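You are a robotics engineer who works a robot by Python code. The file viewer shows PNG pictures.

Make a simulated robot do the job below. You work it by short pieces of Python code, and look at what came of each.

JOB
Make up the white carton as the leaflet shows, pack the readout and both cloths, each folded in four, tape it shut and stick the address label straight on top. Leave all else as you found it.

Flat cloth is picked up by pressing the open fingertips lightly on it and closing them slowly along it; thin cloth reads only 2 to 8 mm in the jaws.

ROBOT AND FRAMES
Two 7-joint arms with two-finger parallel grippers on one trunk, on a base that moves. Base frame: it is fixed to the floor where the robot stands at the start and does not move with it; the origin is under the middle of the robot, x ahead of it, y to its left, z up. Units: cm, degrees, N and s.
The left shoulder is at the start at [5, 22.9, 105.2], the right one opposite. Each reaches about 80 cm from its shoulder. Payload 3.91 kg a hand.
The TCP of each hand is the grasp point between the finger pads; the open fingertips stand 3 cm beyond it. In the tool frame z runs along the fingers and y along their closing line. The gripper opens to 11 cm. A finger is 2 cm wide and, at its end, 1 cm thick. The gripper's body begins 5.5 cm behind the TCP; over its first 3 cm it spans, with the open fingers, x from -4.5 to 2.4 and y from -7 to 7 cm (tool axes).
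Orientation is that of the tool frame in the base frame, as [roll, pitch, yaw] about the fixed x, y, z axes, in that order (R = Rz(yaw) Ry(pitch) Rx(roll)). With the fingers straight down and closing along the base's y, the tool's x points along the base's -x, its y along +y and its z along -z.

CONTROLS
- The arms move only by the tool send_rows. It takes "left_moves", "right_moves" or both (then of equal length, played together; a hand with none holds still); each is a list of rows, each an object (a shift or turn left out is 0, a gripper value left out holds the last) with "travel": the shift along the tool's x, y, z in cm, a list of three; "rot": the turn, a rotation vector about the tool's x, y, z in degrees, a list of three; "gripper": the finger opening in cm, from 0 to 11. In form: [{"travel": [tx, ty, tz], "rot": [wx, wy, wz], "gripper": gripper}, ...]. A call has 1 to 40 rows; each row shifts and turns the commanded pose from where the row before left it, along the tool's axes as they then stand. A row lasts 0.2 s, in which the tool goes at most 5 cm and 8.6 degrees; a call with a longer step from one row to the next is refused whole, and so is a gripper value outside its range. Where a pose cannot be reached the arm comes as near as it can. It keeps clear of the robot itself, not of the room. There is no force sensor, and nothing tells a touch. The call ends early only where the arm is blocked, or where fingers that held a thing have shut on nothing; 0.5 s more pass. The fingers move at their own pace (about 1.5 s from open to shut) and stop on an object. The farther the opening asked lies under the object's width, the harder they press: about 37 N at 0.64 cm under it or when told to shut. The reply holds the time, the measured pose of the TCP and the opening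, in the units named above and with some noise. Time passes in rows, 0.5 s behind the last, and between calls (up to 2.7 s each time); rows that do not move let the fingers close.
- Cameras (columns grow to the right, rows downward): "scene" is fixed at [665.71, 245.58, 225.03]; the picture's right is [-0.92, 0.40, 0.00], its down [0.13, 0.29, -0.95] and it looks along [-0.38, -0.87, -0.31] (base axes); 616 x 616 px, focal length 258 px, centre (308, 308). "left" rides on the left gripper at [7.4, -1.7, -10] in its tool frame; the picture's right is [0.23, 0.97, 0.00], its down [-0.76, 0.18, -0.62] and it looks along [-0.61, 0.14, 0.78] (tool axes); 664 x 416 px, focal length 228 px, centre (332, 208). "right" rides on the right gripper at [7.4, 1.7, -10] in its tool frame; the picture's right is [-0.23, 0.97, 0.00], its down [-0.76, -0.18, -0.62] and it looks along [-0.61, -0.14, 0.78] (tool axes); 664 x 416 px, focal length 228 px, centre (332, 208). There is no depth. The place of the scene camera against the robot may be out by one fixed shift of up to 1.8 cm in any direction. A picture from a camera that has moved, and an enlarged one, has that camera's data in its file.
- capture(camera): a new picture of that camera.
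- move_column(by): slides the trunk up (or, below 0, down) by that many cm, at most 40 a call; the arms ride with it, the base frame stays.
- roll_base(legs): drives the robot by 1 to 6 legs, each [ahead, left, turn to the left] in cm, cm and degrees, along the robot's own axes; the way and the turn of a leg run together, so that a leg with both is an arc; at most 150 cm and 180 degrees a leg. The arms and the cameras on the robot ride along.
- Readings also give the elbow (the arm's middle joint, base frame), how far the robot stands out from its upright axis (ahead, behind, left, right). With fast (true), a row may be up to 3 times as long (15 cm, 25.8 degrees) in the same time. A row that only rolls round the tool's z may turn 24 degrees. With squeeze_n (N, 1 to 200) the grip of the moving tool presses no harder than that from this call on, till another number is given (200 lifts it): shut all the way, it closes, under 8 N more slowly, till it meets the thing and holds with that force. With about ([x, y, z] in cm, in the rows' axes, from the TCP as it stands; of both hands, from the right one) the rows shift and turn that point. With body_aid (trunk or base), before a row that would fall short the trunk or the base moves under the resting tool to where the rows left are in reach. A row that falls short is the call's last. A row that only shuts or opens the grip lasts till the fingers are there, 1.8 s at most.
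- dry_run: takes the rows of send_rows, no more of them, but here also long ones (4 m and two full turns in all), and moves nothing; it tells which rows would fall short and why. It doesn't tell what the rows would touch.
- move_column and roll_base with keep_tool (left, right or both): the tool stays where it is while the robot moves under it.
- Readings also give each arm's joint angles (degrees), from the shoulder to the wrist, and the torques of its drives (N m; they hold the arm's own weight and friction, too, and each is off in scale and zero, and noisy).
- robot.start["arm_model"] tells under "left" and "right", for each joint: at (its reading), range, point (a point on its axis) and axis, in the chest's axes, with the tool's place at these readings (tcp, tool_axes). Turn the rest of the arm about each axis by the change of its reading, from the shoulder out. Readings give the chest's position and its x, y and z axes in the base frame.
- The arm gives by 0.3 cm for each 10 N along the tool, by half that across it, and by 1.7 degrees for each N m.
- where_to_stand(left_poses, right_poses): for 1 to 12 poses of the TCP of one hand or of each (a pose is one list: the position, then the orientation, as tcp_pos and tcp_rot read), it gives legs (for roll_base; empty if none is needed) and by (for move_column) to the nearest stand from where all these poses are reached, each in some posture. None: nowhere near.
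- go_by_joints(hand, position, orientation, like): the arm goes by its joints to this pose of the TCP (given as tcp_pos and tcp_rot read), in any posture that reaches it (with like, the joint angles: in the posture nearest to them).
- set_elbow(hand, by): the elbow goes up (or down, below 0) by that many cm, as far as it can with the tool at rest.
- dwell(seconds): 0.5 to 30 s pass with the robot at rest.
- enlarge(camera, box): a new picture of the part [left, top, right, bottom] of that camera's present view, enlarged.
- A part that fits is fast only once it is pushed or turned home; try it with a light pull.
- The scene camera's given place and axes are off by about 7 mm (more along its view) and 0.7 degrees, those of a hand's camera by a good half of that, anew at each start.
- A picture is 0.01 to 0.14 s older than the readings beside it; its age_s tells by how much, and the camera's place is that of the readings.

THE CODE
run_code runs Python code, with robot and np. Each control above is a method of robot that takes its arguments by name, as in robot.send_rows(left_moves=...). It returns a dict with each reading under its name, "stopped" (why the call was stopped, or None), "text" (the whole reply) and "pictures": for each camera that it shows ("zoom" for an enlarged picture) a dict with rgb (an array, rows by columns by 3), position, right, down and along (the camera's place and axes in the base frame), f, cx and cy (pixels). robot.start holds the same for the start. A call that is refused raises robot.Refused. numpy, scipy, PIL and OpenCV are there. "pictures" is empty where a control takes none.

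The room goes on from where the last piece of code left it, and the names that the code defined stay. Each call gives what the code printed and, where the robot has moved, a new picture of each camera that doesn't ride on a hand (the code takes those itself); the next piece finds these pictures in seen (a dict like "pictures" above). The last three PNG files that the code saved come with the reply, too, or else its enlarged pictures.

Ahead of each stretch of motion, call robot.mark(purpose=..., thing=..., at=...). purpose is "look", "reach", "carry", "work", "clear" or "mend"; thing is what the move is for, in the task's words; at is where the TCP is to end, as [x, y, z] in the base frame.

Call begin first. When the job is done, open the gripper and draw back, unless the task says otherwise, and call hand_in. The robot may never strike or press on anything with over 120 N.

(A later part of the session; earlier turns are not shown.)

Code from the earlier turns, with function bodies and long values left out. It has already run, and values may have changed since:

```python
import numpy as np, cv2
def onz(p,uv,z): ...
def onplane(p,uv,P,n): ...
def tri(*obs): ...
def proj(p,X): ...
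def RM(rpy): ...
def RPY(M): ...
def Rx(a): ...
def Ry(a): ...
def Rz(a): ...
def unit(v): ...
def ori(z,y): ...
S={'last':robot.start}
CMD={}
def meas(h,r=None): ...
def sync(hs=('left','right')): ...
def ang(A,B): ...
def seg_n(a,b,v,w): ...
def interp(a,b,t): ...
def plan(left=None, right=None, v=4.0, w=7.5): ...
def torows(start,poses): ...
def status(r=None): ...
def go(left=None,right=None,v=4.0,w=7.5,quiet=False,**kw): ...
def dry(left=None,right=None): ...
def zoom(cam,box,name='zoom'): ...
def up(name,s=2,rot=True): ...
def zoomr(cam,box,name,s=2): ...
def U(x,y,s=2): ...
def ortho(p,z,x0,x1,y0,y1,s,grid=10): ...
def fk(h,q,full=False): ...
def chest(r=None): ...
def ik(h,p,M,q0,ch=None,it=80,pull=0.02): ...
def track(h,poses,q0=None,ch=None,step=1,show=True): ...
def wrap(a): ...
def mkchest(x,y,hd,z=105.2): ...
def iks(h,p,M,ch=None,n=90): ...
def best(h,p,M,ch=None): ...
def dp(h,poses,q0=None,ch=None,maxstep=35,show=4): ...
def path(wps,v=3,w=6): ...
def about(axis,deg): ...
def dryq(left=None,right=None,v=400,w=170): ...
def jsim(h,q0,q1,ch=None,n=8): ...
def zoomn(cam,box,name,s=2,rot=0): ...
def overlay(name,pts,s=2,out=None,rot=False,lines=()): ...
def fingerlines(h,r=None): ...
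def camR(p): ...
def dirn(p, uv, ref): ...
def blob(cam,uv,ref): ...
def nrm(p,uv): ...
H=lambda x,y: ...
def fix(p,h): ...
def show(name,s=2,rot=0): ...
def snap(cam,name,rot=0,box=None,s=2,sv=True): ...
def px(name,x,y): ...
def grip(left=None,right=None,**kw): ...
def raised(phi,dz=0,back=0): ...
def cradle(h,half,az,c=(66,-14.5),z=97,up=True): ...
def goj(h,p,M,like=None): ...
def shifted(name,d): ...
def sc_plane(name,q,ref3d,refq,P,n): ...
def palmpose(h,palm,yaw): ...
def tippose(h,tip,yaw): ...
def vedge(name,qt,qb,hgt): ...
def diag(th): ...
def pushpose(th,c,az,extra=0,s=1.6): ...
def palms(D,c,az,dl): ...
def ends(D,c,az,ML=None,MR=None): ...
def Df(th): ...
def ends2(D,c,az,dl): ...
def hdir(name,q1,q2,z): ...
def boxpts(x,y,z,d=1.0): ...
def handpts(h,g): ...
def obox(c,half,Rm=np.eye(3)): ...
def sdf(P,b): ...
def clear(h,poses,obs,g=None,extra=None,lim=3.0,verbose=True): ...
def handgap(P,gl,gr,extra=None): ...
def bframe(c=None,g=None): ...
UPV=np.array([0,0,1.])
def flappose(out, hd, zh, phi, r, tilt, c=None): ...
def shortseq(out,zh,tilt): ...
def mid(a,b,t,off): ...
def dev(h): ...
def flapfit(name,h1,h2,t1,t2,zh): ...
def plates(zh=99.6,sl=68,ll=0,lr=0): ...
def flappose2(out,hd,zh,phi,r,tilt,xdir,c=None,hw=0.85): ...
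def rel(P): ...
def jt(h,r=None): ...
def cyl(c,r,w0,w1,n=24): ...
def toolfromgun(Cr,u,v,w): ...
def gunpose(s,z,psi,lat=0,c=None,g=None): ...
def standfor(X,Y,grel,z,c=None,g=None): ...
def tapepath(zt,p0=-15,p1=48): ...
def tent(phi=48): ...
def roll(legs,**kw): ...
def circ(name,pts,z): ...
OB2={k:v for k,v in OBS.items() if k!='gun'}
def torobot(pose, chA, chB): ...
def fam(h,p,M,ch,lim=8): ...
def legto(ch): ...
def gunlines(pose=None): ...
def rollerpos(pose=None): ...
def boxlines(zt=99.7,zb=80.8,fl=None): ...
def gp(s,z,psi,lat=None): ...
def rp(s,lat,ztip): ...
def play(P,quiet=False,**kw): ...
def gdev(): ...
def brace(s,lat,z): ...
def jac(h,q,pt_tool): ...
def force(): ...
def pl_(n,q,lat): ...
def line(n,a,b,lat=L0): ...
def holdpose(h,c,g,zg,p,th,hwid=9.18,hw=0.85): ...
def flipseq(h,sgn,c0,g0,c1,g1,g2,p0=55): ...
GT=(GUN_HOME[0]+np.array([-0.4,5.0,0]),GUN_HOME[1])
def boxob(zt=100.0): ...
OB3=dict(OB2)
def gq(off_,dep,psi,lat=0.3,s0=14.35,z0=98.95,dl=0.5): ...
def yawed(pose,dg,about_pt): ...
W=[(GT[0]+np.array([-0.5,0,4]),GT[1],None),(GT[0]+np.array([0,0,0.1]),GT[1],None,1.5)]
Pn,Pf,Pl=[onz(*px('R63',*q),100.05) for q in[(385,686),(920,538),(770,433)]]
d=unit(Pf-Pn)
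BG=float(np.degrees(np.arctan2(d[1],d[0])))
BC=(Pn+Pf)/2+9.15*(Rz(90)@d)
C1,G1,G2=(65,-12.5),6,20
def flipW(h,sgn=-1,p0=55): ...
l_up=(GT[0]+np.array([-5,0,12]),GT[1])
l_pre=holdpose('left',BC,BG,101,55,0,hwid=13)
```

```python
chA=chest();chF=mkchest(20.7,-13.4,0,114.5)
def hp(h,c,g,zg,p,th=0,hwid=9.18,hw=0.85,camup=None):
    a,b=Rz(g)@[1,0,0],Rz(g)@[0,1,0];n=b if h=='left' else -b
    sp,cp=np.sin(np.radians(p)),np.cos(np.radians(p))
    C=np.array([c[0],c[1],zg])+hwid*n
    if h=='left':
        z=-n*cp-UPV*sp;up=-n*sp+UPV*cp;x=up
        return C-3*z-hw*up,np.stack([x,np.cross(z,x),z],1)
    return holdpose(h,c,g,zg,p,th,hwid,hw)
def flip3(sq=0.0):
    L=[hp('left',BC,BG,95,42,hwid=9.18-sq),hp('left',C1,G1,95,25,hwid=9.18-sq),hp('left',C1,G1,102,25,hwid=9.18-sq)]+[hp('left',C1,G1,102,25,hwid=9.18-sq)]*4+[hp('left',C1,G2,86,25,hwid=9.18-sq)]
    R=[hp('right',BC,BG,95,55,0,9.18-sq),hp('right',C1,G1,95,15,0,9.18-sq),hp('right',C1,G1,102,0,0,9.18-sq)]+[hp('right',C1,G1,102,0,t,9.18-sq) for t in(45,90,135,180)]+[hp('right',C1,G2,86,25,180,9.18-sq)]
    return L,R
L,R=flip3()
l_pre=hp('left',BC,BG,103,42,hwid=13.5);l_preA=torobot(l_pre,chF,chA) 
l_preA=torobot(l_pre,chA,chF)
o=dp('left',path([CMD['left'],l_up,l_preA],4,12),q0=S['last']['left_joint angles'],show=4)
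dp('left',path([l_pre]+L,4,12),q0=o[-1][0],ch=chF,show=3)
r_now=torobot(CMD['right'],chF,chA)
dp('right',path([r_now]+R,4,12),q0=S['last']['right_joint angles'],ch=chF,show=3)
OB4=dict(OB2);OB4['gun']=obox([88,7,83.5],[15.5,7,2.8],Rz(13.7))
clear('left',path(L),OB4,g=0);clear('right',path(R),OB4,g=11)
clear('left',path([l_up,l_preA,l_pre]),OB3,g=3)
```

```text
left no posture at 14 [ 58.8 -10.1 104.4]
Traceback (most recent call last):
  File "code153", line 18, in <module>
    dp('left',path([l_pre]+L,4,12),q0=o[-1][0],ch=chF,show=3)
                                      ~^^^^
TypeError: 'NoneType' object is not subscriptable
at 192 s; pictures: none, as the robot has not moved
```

```python
def flip3(sq=0.0):
    L=[hp('left',BC,BG,95,58,hwid=9.18-sq),hp('left',C1,G1,95,25,hwid=9.18-sq),hp('left',C1,G1,102,25,hwid=9.18-sq)]+[hp('left',C1,G1,102,25,hwid=9.18-sq)]*4+[hp('left',C1,G2,86,25,hwid=9.18-sq)]
    R=[hp('right',BC,BG,95,55,0,9.18-sq),hp('right',C1,G1,95,15,0,9.18-sq),hp('right',C1,G1,102,0,0,9.18-sq)]+[hp('right',C1,G1,102,0,t,9.18-sq) for t in(45,90,135,180)]+[hp('right',C1,G2,86,25,180,9.18-sq)]
    return L,R
L,R=flip3()
l_pre=hp('left',BC,BG,101,60,hwid=12.5);l_preA=torobot(l_pre,chA,chF)
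o=dp('left',path([CMD['left'],l_up,l_preA],4,12),q0=S['last']['left_joint angles'],show=4)
if o: dp('left',path([l_pre]+L,4,12),q0=o[-1][0],ch=chF,show=3)
r_now=torobot(CMD['right'],chF,chA)
dp('right',path([r_now]+R,4,12),q0=S['last']['right_joint angles'],ch=chF,show=3)
OB4=dict(OB2);OB4['gun']=obox([88,7,83.5],[15.5,7,2.8],Rz(13.7))
clear('left',path(L),OB4,g=0);clear('right',path(R),OB4,g=11)
clear('left',path([l_up,l_preA,l_pre]),OB3,g=3);clear('right',path([CMD['right'],r_now]),OB3,g=11)
```

```text
left way found, least margin 10
   0 [94. 10. 84.] [  73.   21.  -83.   46. -122.   60.   46.] [ 59.  19. 106.] 42
   4 [89. 10. 96.] [  83.   34.  -82.   75. -119.   77.   55.] [ 57.  25. 112.] 38
   8 [78.  2. 99.] [  81.   42.  -77.  108. -117.   82.   56.] [ 54.  29. 111.] 33
   12 [ 66.  -7. 102.] [  83.   38.  -74.  128. -112.   86.   57.] [ 56.  27. 112.] 16
   14 [ 60. -11. 103.] [  85.   31.  -73.  134. -109.   88.   58.] [ 58.  24. 112.] 10
left way found, least margin 10
   0 [ 55. -11. 103.] [  77.   29.  -66.  134. -112.   95.   56.] [ 53.  23. 109.] 10
   3 [ 59. -11.  97.] [  41.   27.  -46.  132. -132.   92.   23.] [45. 22. 94.] 12
   6 [63. -3. 96.] [  19.   31.  -14.  119. -100.   79.  -34.] [36. 25. 90.] 25
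   9 [ 64.  -0. 102.] [ 28.  32.  -9. 113. -84.  86. -41.] [40. 26. 92.] 29
   12 [ 64.  -0. 102.] [ 28.  32.  -9. 113. -84.  86. -41.] [40. 26. 92.] 29
   15 [63. -1. 96.] [ 15.  31.  -7. 116. -92.  79. -45.] [35. 25. 89.] 28
   18 [61. -1. 86.] [  -1.   28.   -8.  116. -100.   65.  -54.] [27. 24. 87.] 28
right way found, least margin 10
   0 [ 72. -31. 111.] [ 109.   30. -104.   58.  140. -105. -102.] [ 52. -50. 123.] 10
   3 [ 74. -30. 101.] [  97.   26. -102.   52.  133. -100. -109.] [ 54. -48. 118.] 15
   6 [ 71. -27.  97.] [ 79.  37. -80.  67. 131. -89. -95.] [ 51. -53. 110.] 26
   9 [ 66. -25.  96.] [ 50.  50. -58.  92. 138. -62. -82.] [ 43. -59. 102.] 26
   12 [ 66. -25. 102.] [ 41.  45. -42.  93. 144. -65. -69.] [ 42. -57.  98.] 20
   15 [ 66. -25. 102.] [ 41.  45. -42.  93. 144. -65. -35.] [ 42. -57.  98.] 20
   18 [ 66. -25. 102.] [ 41.  45. -42.  93. 144. -65.  -1.] [ 42. -57.  98.] 20
   21 [ 66. -25. 102.] [ 41.  45. -42.  93. 144. -65.  32.] [ 42. -57.  98.] 20
   24 [ 66. -25. 102.] [ 41.  45. -42.  93. 144. -65.  66.] [ 42. -57.  98.] 20
   27 [ 66. -25. 102.] [ 41.  45. -42.  93. 144. -65. 100.] [ 42. -57.  98.] 20
   30 [ 68. -24.  91.] [ 47.  35. -49.  74. 125. -81.  94.] [ 46. -53.  98.] 34
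   31 [ 69. -24.  87.] [ 51.  32. -56.  67. 122. -84.  89.] [ 47. -52.  98.] 31
left clearance {('body', 'readout'): (1.5, 22)} of 23
right clearance all > 3 of 51
left clearance {('body', 'box'): (2.0, 6), ('finger', 'box'): (-1.4, 9)} of 16
right clearance all > 3 of 3
at 192 s; pictures: none, as the robot has not moved
```

```python
l_pre=hp('left',BC,BG,103.5,60,hwid=12.5);l_preA=torobot(l_pre,chA,chF)
l_m=interp(l_up,l_preA,0.5);l_m=(l_m[0]+[0,0,5],l_m[1])
WL=[(GT[0]+np.array([-2.5,0,6]),GT[1],None),l_m+(0.0,),l_preA+(None,)]
P=plan(left=WL);clear('left',P['left'][1:],OB3,g=3)
robot.mark(purpose='reach',thing='carton, to turn it over',at=[float(x) for x in hp('left',BC,BG,95,58)[0]])
if play(P):
    roll([legto(chF)])
snap('left','L44',0);snap('right','R64',180)
```

```text
left clearance {('finger', 'box'): (2.6, 10)} of 13
left [ 59.91 -11.24 105.7 ] [179.9 -30.1 -42. ] open 0.0 | off cmd [-0.08 -0.05  0.05] 0.2 | q [89.7, 31.1, -72.1, 133.2, -103.9, 87.6, 58.8] elbow [57.58, 24.0, 115.01]
right [ 76.67 -30.91 110.79] [-179.8   34.9  -45.2] open 10.96 | off cmd [ 0.02  0.08 -0.01] 0.0 | q [109.8, 30.2, -105.8, 57.9, 141.4, -104.1, -102.8] elbow [56.59, -50.21, 123.41]
t 195.6 base [25.46, -13.29, 0.3] chest [25.24, -13.43, 114.53] stopped None
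left [ 55.36 -11.35 105.8 ] [179.9 -30.1 -42.2] open 0.0 | off cmd [0. 0. 0.] 0.0 | q [89.8, 31.1, -72.1, 133.2, -103.8, 87.7, 58.8] elbow [53.31, 23.8, 115.0]
right [ 72.08 -31.08 110.84] [-179.8   34.9  -45.4] open 10.96 | off cmd [0. 0. 0.] 0.0 | q [109.8, 30.2, -105.8, 57.9, 141.4, -104.1, -102.8] elbow [52.1, -50.29, 123.42]
t 196.7 base [20.5, -13.66, 0.1] chest [20.69, -13.42, 114.52] stopped None
at 197 s; pictures: scene, L44.png, R64.png
```

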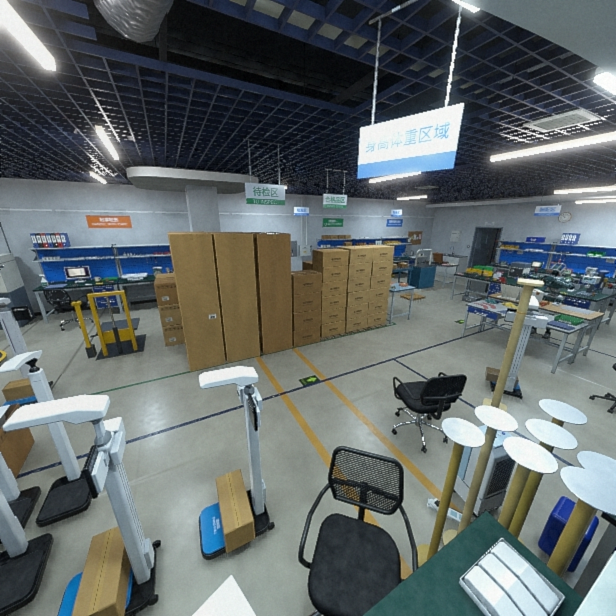

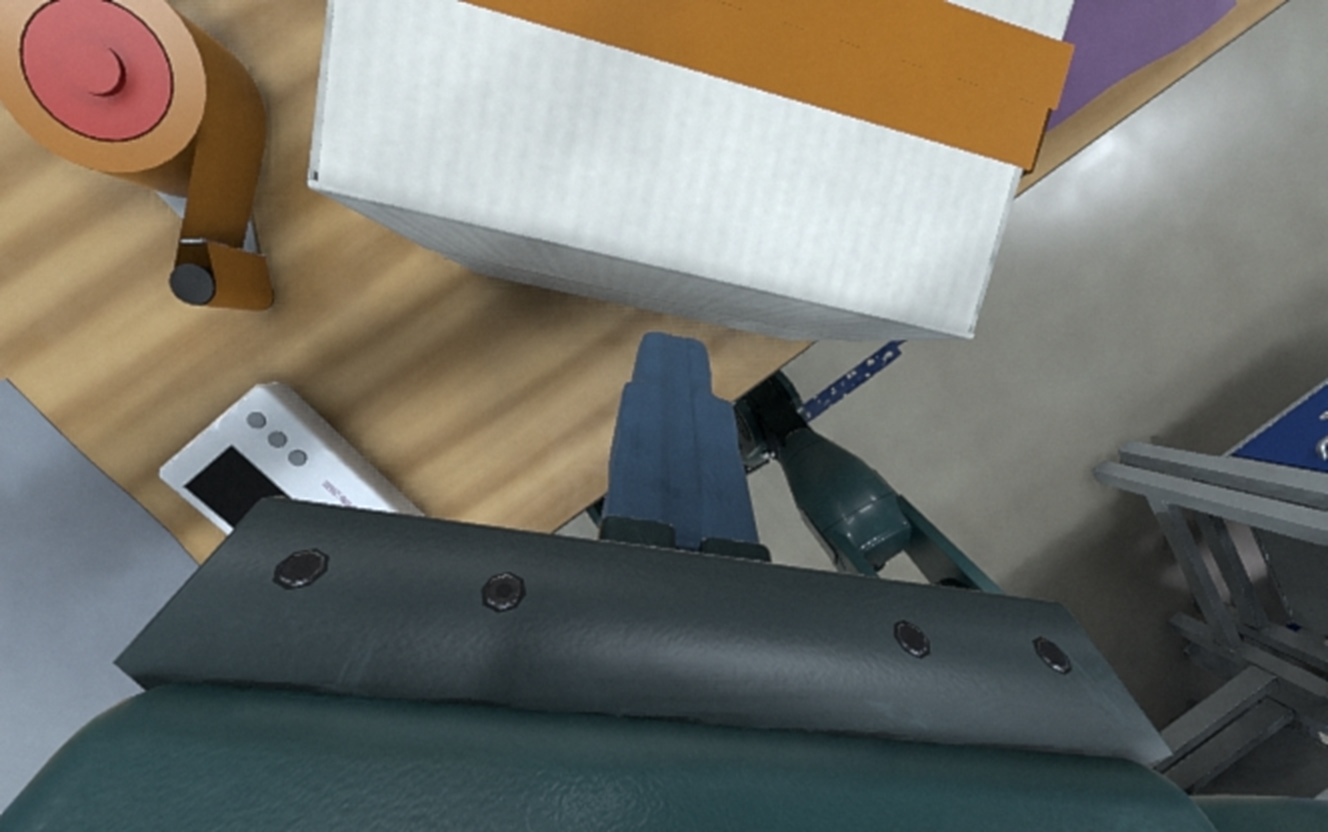

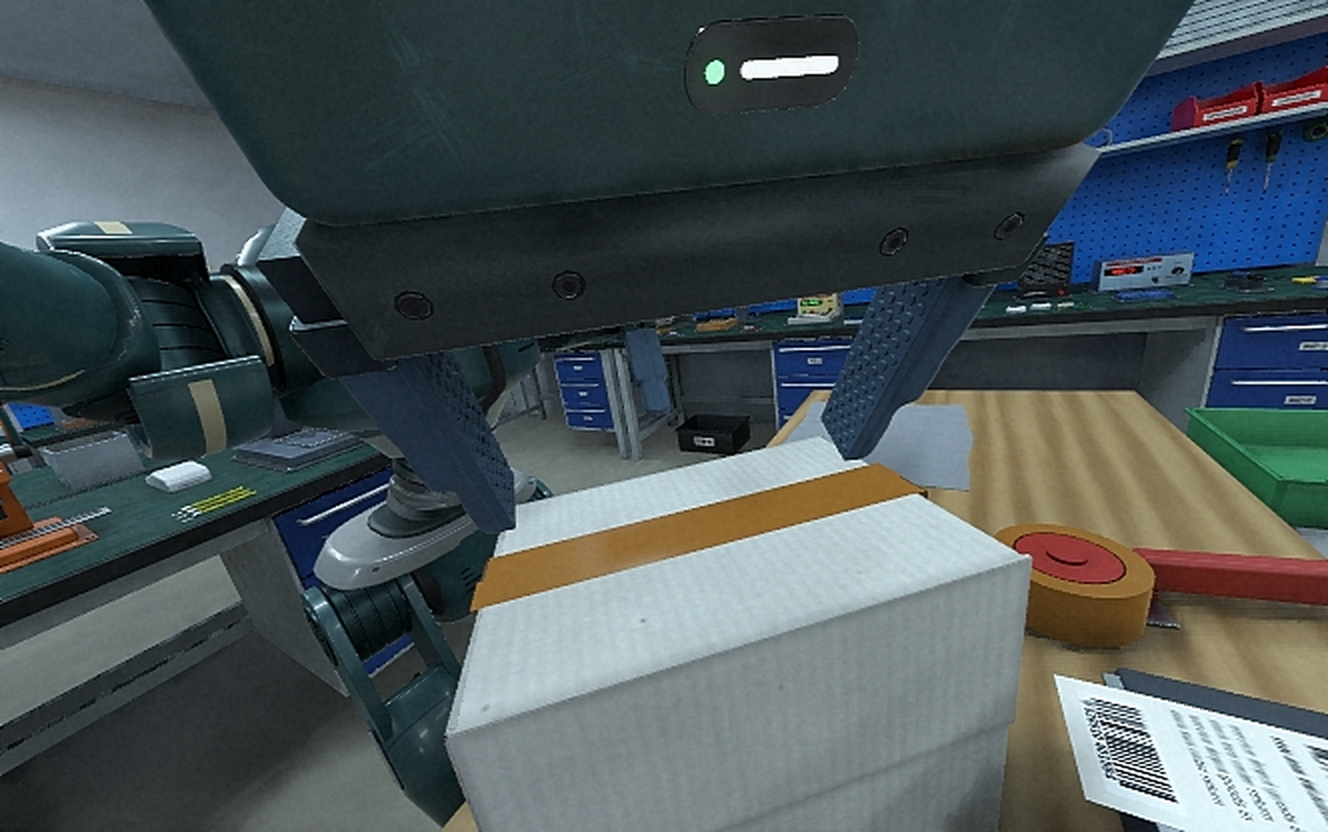

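```python
for z in(99.5,99.9): print('L',z,[rel(onz(*px('L44',*q),z))[:2] for q in[(309,187),(973,338)]])
print('Lbottom',[rel(onz(*px('L44',*q),80.6))[:2] for q in[(492,276),(790,339)]])
for z in(99.8,100.1): print('R',z,[rel(onz(*px('R64',*q),z))[:2] for q in[(446,738),(1030,556),(820,436)]])
print('roller',onz(*px('L44',193,283),85.7))
```

```text
L 99.5 [array([12.85,  9.61]), array([-13.08,   9.76])]
L 99.9 [array([12.6 ,  9.68]), array([-12.75,   9.83])]
Lbottom [array([11.48,  9.54]), array([-12.53,   9.63])]
R 99.8 [array([-13.11,  -8.92]), array([13.3 , -8.73]), array([13.78,  9.99])]
R 100.1 [array([-12.98,  -9.21]), array([12.9 , -9.02]), array([13.37,  9.33])]
roller [74.35  8.49 85.7 ]
at 197 s; pictures: none, as the robot has not moved
```

```python
HL,HR=9.65,9.1
def hdev(g):
    b=Rz(g)@[0,1,0];dl,dr=dev('left'),dev('right');print('squeeze dev left %.2f right %.2f | dz %.2f %.2f'%(dl@b,-dr@b,dl[2],dr[2]))
WL=[hp('left',BC,BG,98,58,hwid=HL+2)+(None,),hp('left',BC,BG,95,58,hwid=HL+0.7)+(None,2.5)]
WR=[hp('right',BC,BG,99,55,0,HR+2.5)+(None,),hp('right',BC,BG,95,55,0,HR+0.7)+(None,2.5)]
P=plan(left=WL,right=WR);clear('left',P['left'],OB3,g=0);clear('right',P['right'],OB3,g=11)
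play(P,quiet=True);hdev(BG)
go(left=[hp('left',BC,BG,95,58,hwid=HL-0.35)+(None,0.6)],right=[hp('right',BC,BG,95,55,0,HR-0.35)+(None,0.6)]);hdev(BG)
snap('left','L45',0);snap('right','R65',180)
```

```text
left clearance {('finger', 'box'): (0.9, 4)} of 5
right clearance {('finger', 'box'): (0.4, 4)} of 5
squeeze dev left -0.08 right 0.00 | dz -0.04 -0.04
left [ 57.48 -13.18  96.92] [-180.   -31.   -42.4] open 0.0 | off cmd [-0.28  0.19 -0.17] 1.0 | q [79.0, 29.7, -82.5, 130.2, -122.1, 80.6, 57.5] elbow [53.21, 23.1, 109.41]
right [ 74.96 -29.11  97.87] [180.   34.4 -42.7] open 10.96 | off cmd [ 0.35 -0.41  0.05] 0.7 | q [95.8, 23.4, -106.8, 49.3, 135.1, -96.5, -113.2] elbow [54.91, -46.9, 116.9]
t 199.0 base [20.48, -13.66, 0.1] chest [20.74, -13.43, 114.52] stopped None
squeeze dev left 0.33 right 0.54 | dz -0.17 0.05
at 199 s; pictures: scene, L45.png, R65.png
```

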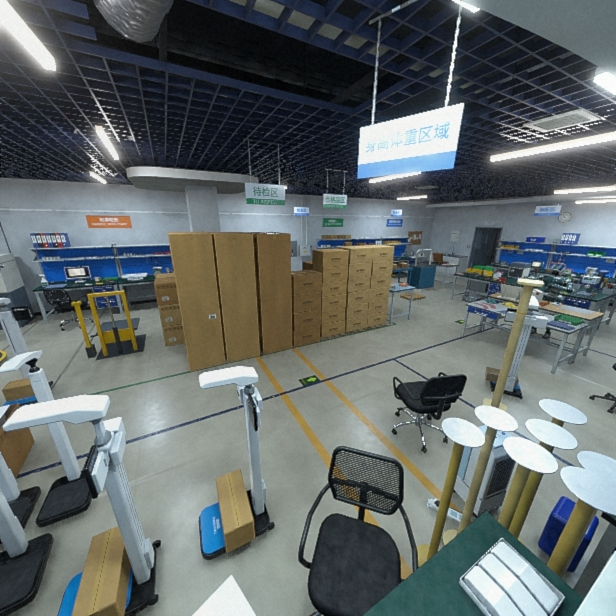

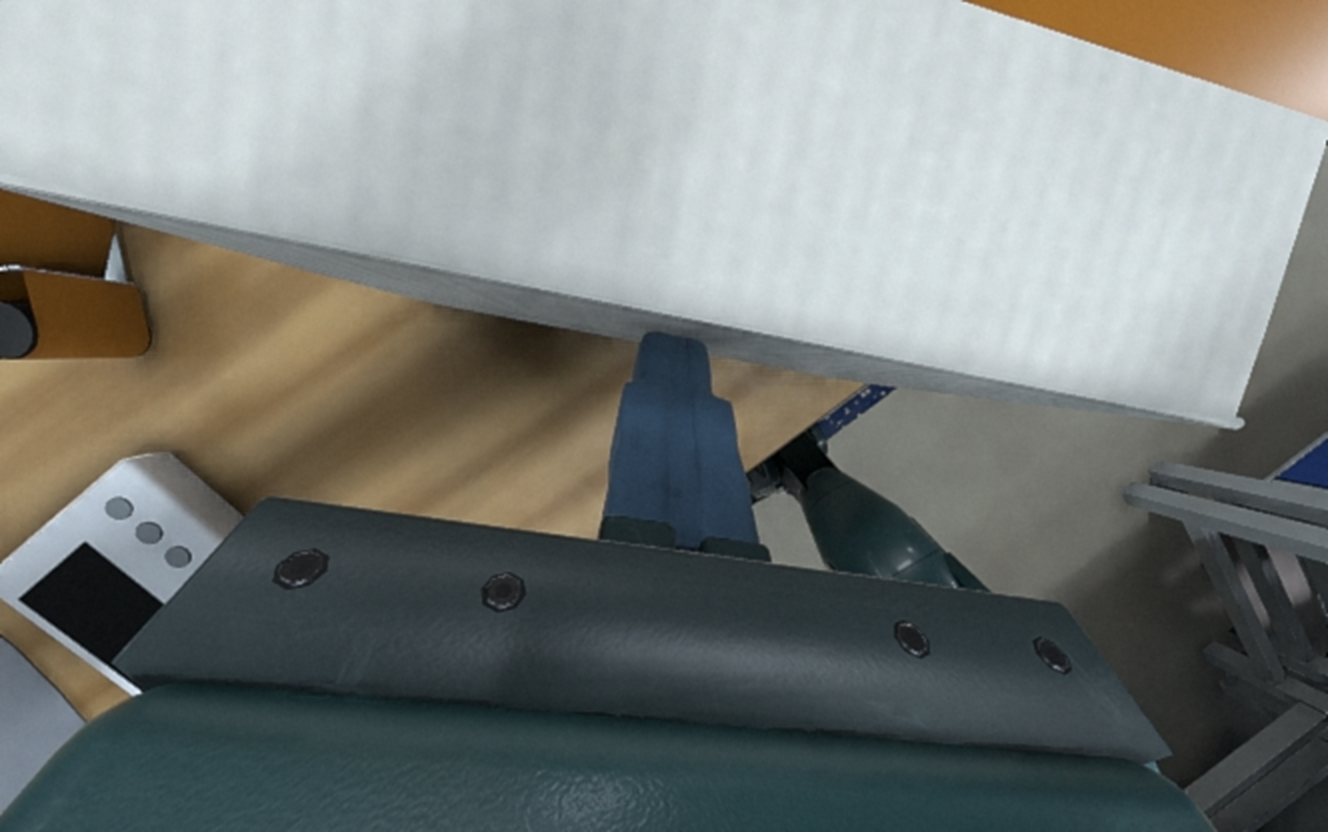

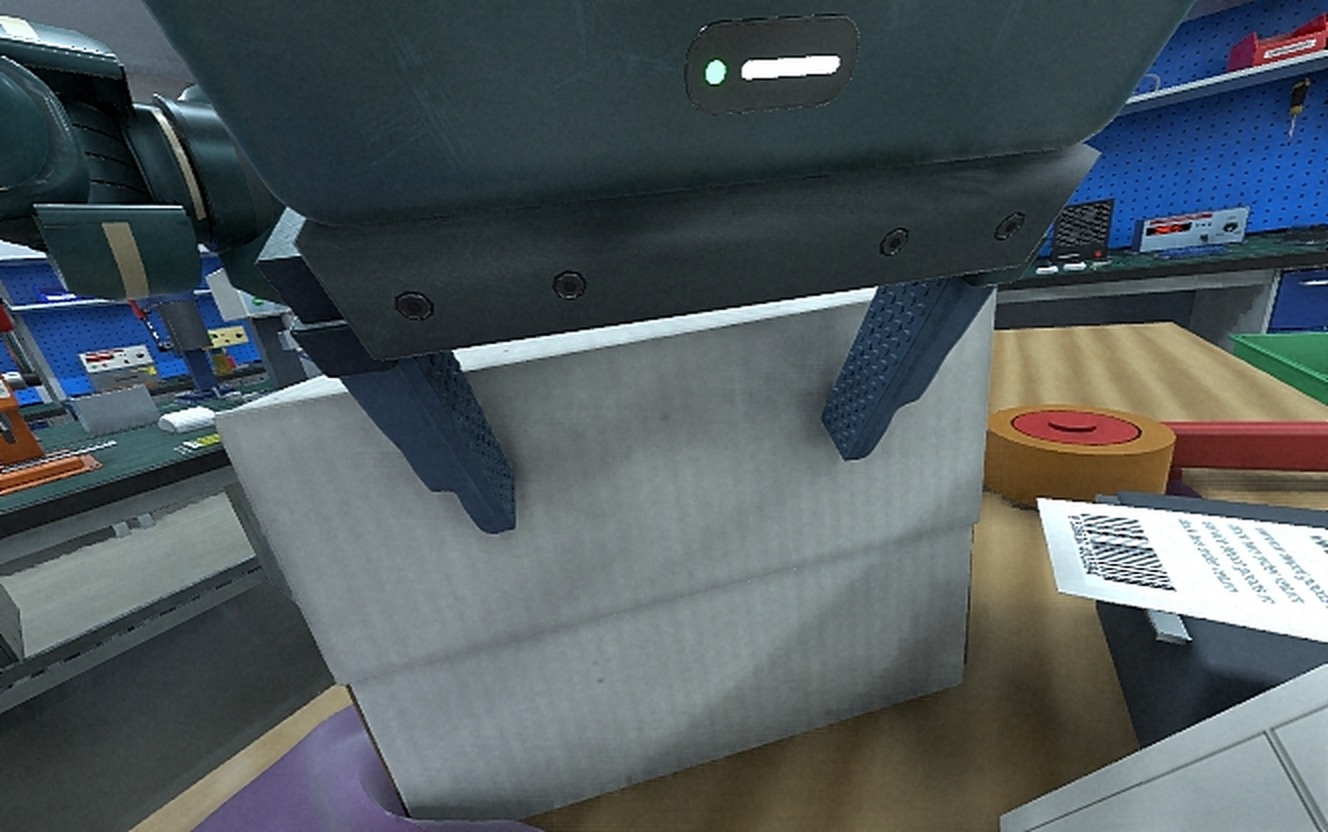

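```python
BC0,BG0=BC.copy(),BG
def stage(t,z,hl,hr,pl,pr,th=0):
    c=BC0[:2]*(1-t)+np.array(C1)*t;g=BG0*(1-t)+G1*t
    return hp('left',c,g,z,pl,hwid=hl)+(None,),hp('right',c,g,z,pr,th,hr)+(None,),g
robot.mark(purpose='carry',thing='carton, turning it upright',at=[float(x) for x in hp('left',C1,G2,86,30)[0]])
hl,hr=HL-0.35,HR-0.35
St=[stage(0,97,hl,hr,58,55)]+[stage(t,97+5*t,hl,hr,58-28*t,55-55*t) for t in np.linspace(0,0.5,6)[1:]]
go(left=[s[0] for s in St],right=[s[1] for s in St],v=3,w=8.4);hdev(St[-1][2])
snap('right','R66',180)
```

```text
left [ 60.31  -6.06 101.  ] [-179.9  -45.9  -63.1] open 0.0 | off cmd [0.08 0.03 0.03] 0.2 | q [76.2, 56.4, -75.5, 131.8, -103.9, 52.3, 14.0] elbow [44.11, 34.2, 110.6]
right [ 71.14 -27.47 101.09] [179.5  62.2 -64. ] open 10.96 | off cmd [ 0.13 -0.1   0.11] 0.6 | q [83.7, 38.8, -87.6, 65.5, 148.4, -88.2, -92.7] elbow [51.0, -54.18, 111.91]
t 200.6 base [20.48, -13.67, 0.1] chest [20.73, -13.44, 114.61] stopped None
squeeze dev left -0.01 right 0.15 | dz 0.03 0.11
at 201 s; pictures: scene, R66.png
```

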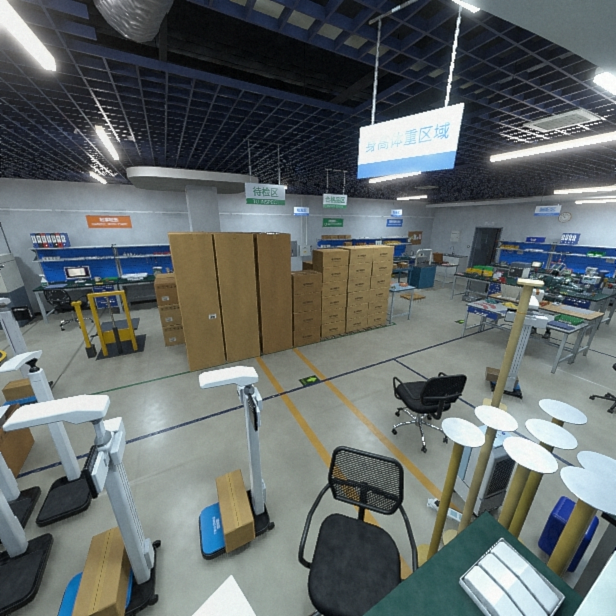

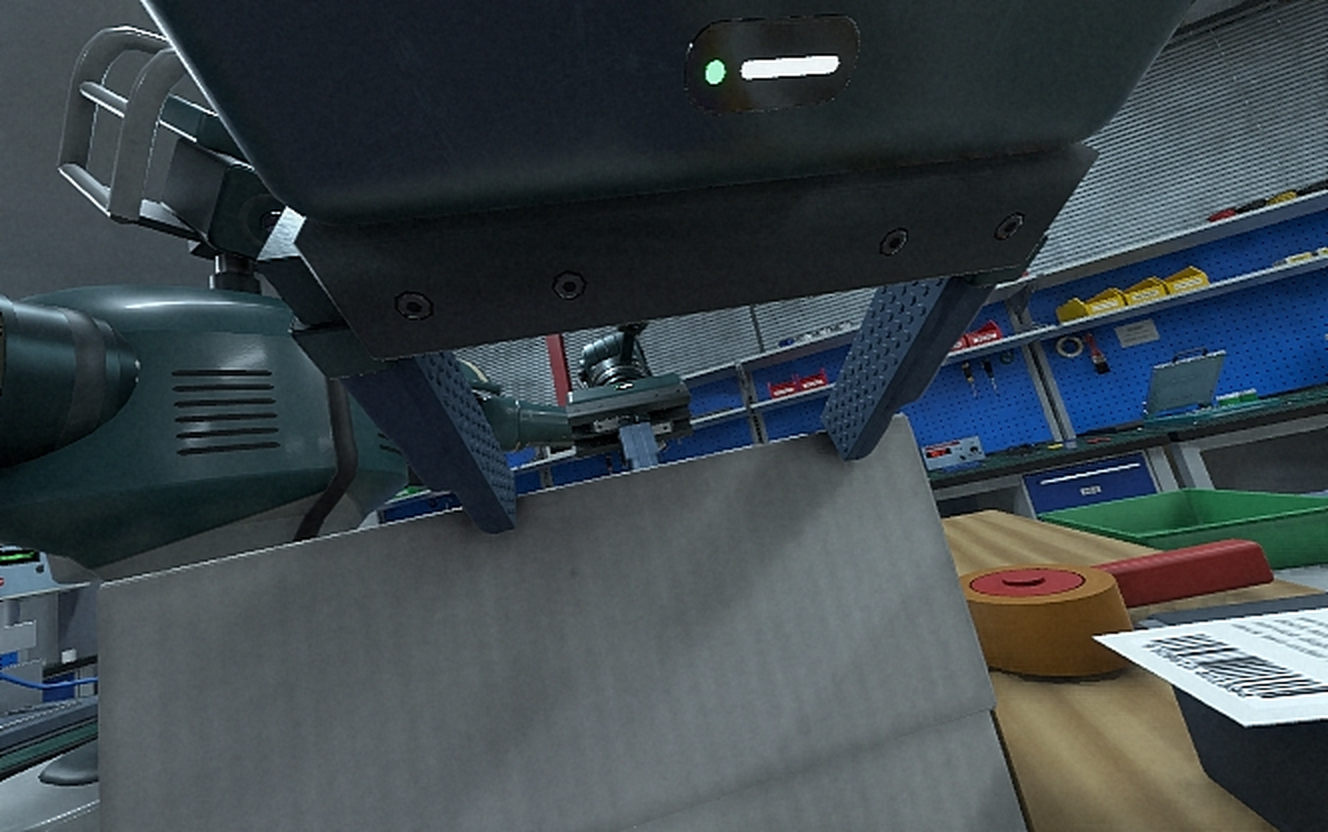

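```python
snap('left','L46',0);snap('scene','S28',0,box=[520,275,570,325],s=1)
print(S['last']['text'])
```

```text
clock: 200.6
left_tcp_pos: [60.31, -6.06, 101.0]
left_tcp_rot: [-179.9, -45.9, -63.1]
left_opening: 0.0
left_joint angles: [76.2, 56.4, -75.5, 131.8, -103.9, 52.3, 14.0]
left_joint torques: [5.8, 0.07, 6.07, 0.64, -0.69, -0.97, 0.2]
left_elbow: [44.11, 34.2, 110.6]
right_tcp_pos: [71.14, -27.47, 101.09]
right_tcp_rot: [179.5, 62.2, -64.0]
right_opening: 10.96
right_joint angles: [83.7, 38.8, -87.6, 65.5, 148.4, -88.2, -92.7]
right_joint torques: [13.91, 0.04, 5.37, 2.16, 1.19, -0.39, -0.23]
right_elbow: [51.0, -54.18, 111.91]
left joints allow a turn about the tool's z of: [190.0, -160.0]
right joints allow a turn about the tool's z of: [270.0, -90.0]
trunk travel left (down, up): [-36.5, 13.8]
robot x, y, heading: [20.48, -13.67, 0.1]
stands out: [63.0, 30.0, 54.0, 47.0]
chest position: [20.73, -13.44, 114.61]
chest axes: [[1.0, 0.0001, 0.0001], [-0.0001, 1.0, 0.0], [-0.0001, 0.0, 1.0]]
at 201 s; pictures: L46.png, S28.png
```

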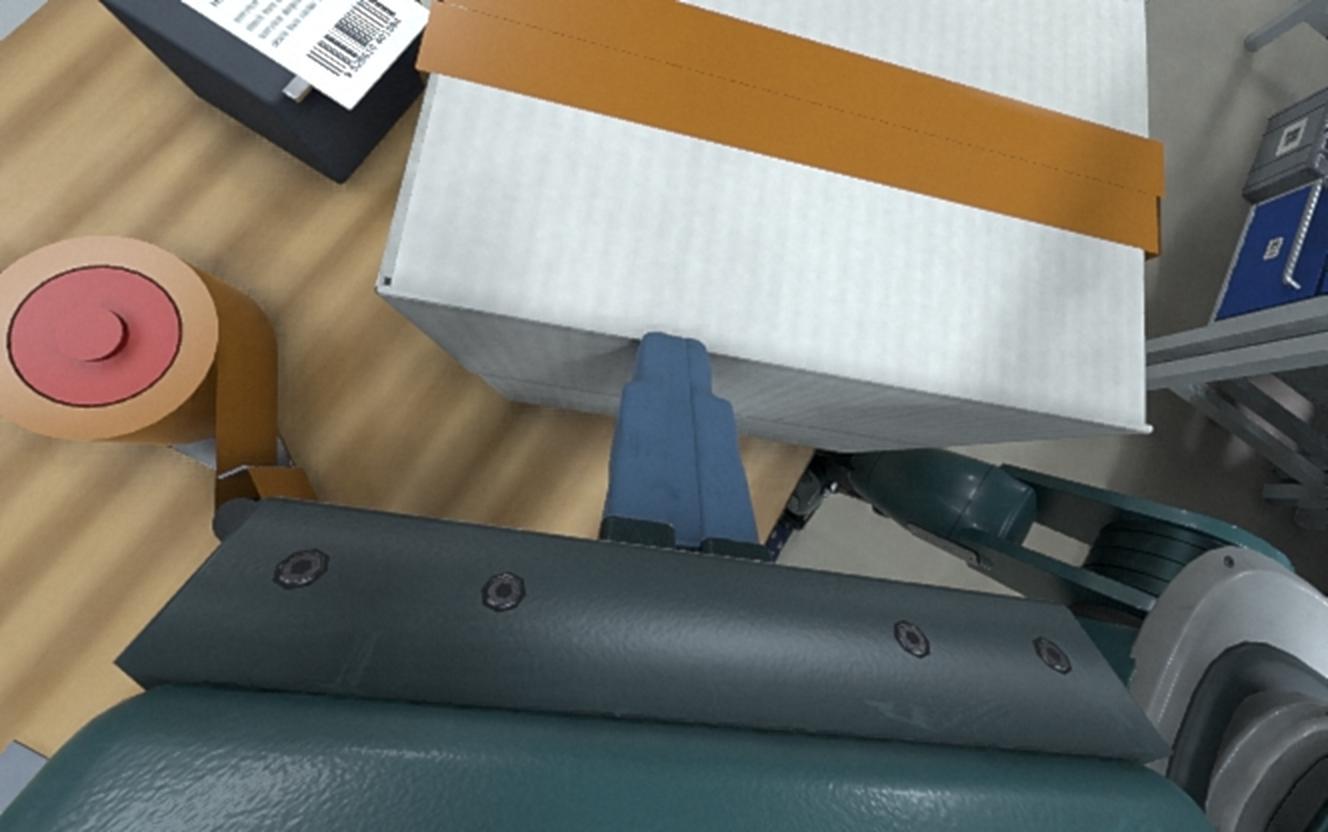

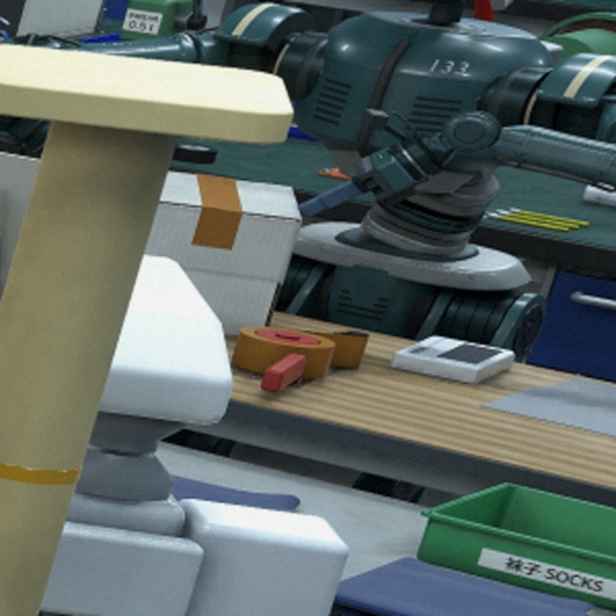

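```python
for z in(99.7,100.2):
    A,B=[onz(*px('L46',*q),z) for q in[(377,291),(1152,432)]];d=unit(A-B);print('L',z,A,B,np.linalg.norm(A-B),np.degrees(np.arctan2(d[1],d[0])),(A+B)/2-9.18*(Rz(90)@d))
print(onz(*px('L46',513,402),80.6))
g=St[-1][2];b=Rz(g)@[0,1,0];pr,Mr=meas('right');tipR=pr+3*Mr[:,2];print('tipR',tipR,'tipL',meas('left')[0]+3*meas('left')[1][:,2])
A,B=[onplane(*px('R66',*q),tipR+0.4*b,b) for q in[(905,415),(101,586)]];print('R',A,B,np.linalg.norm(A-B),(A+B)/2+9.18*b)
```

```text
L 99.7 [68.92 -4.46 99.7 ] [ 46.39 -16.28  99.7 ] 25.445136577595186 27.681438651796366 [ 61.92 -18.49  99.7 ]
L 100.2 [ 68.63  -4.43 100.2 ] [ 46.96 -15.8  100.2 ] 24.468533986953137 27.68143865179638 [ 62.06 -18.25 100.2 ]
[68.43 -4.61 80.6 ]
tipR [ 69.95 -25.1   99.69] tipL [61.29 -7.98 98.91]
R [ 77.81 -20.67  99.98] [ 54.2  -32.62  99.58] 26.465015653369207 [ 61.86 -18.46  99.78]
at 201 s; pictures: none, as the robot has not moved
```

```python
BC=np.array([61.8,-18.55,0]);BG=27.5;_,e1,e2=bframe();BC0,BG0=BC.copy(),BG
cc=np.array(BC0[:2])+4.0*e1[:2]
WL=[hp('left',cc,BG,99.3,44,hwid=10.3)+(None,1.5),hp('left',BC,BG,95,44,hwid=10.0)+(None,3)]
WR=[hp('right',cc,BG,99.3,27,0,10.2)+(None,1.5),hp('right',BC,BG,95,18,0,9.9)+(None,3)]
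robot.mark(purpose='mend',thing='carton, new grip after it slid down',at=[float(x) for x in WL[-1][0]])
dryq(left=WL,right=WR,v=3,w=7)
go(left=WL,right=WR,quiet=True);hdev(BG)
hl,hr=8.75,8.75
go(left=[hp('left',BC,BG,95,44,hwid=hl)+(None,0.7)],right=[hp('right',BC,BG,95,18,0,hr)+(None,0.7)]);hdev(BG)
snap('left','L47',0);snap('right','R67',180)
```

```text
DRY: every row is in reach
squeeze dev left -0.01 right 0.06 | dz -0.02 0.01
left [56.27 -7.88 96.36] [180.  -45.1 -62.3] open 0.0 | off cmd [-0.22  0.47 -0.11] 0.9 | q [68.7, 54.2, -79.2, 138.6, -121.2, 52.8, 25.7] elbow [44.19, 33.49, 107.7]
right [ 67.71 -29.83  95.99] [-179.7   71.7  -62.9] open 10.96 | off cmd [ 0.43 -0.75  0.02] 0.8 | q [68.3, 43.8, -76.5, 69.0, 147.6, -90.1, -97.7] elbow [47.99, -56.38, 106.18]
t 202.9 base [20.48, -13.66, 0.1] chest [20.73, -13.44, 114.57] stopped None
squeeze dev left 0.52 right 0.87 | dz -0.11 0.02
at 203 s; pictures: scene, L47.png, R67.png
```

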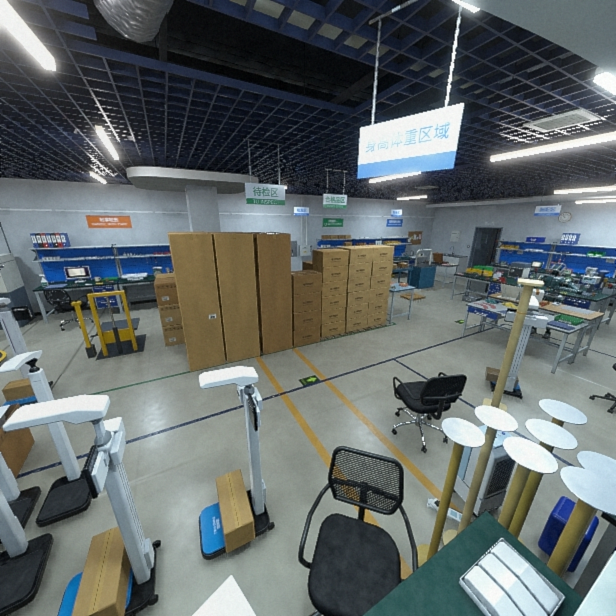

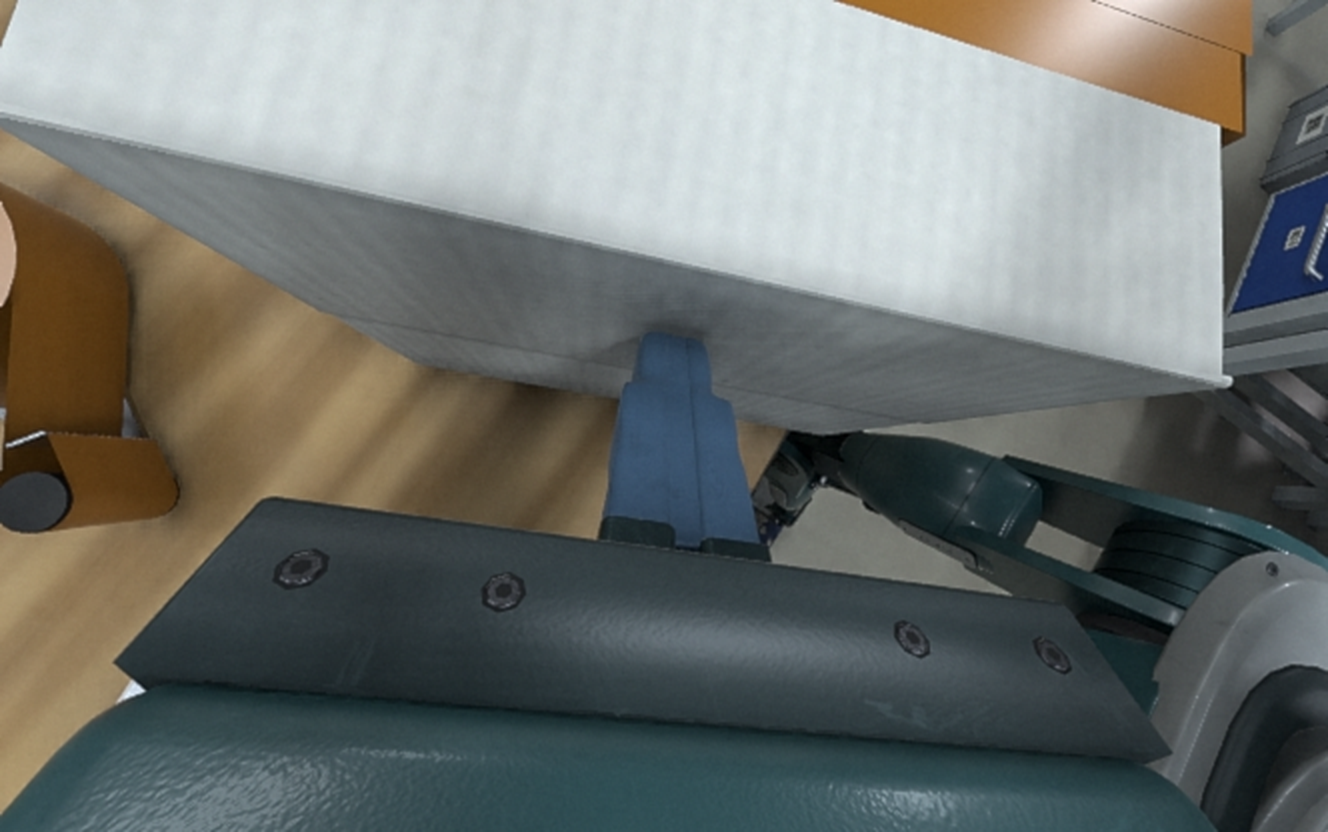

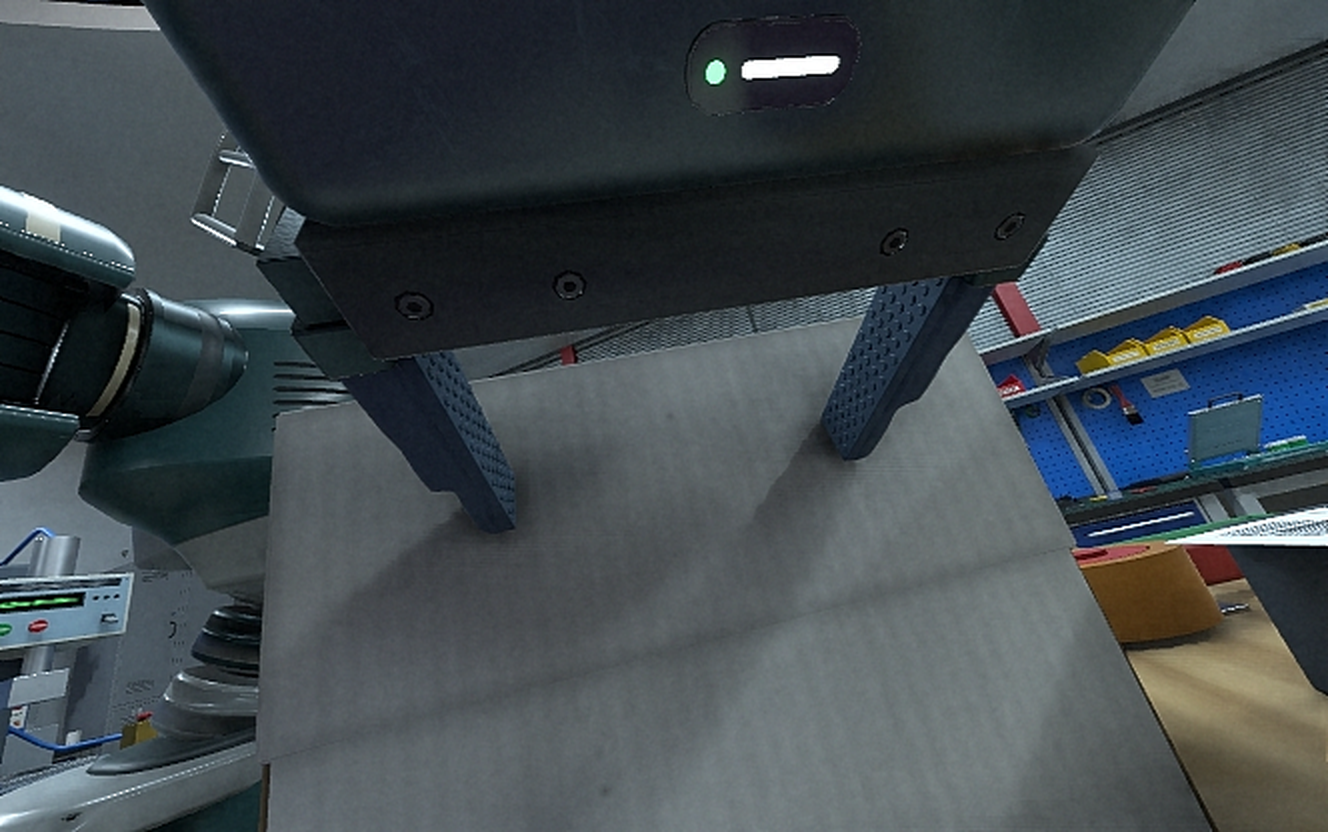

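```python
robot.mark(purpose='carry',thing='carton, turning it upright',at=[float(x) for x in hp('left',C1,G2,86,30)[0]])
G1=8
St=[stage(t,95.1,hl,hr,44-12*t,18-18*t+1e-9*(t<1)) for t in np.linspace(0,1,10)[1:]]
P=plan(left=[s[0] for s in St],right=[s[1] for s in St],v=3,w=8.4);print(len(P['left']))
play(P);hdev(G1)
snap('left','L48',0);snap('right','R68',180)
```

```text
9
left [63.46 -0.25 95.84] [-179.9  -57.2  -81.7] open 0.0 | off cmd [ 0.09  0.62 -0.13] 0.9 | q [62.3, 63.9, -72.9, 113.3, -61.6, 43.6, -53.4] elbow [39.6, 36.49, 108.02]
right [ 66.95 -24.94  95.09] [ 115.5   89.5 -147. ] open 10.96 | off cmd [ 0.31 -0.8  -0.01] 0.7 | q [41.0, 43.2, -50.1, 82.9, 147.4, -69.4, -92.1] elbow [42.21, -56.38, 97.62]
t 205.2 base [20.48, -13.66, 0.1] chest [20.73, -13.43, 114.6] stopped None
squeeze dev left 0.60 right 0.84 | dz -0.13 -0.01
at 205 s; pictures: scene, L48.png, R68.png
```

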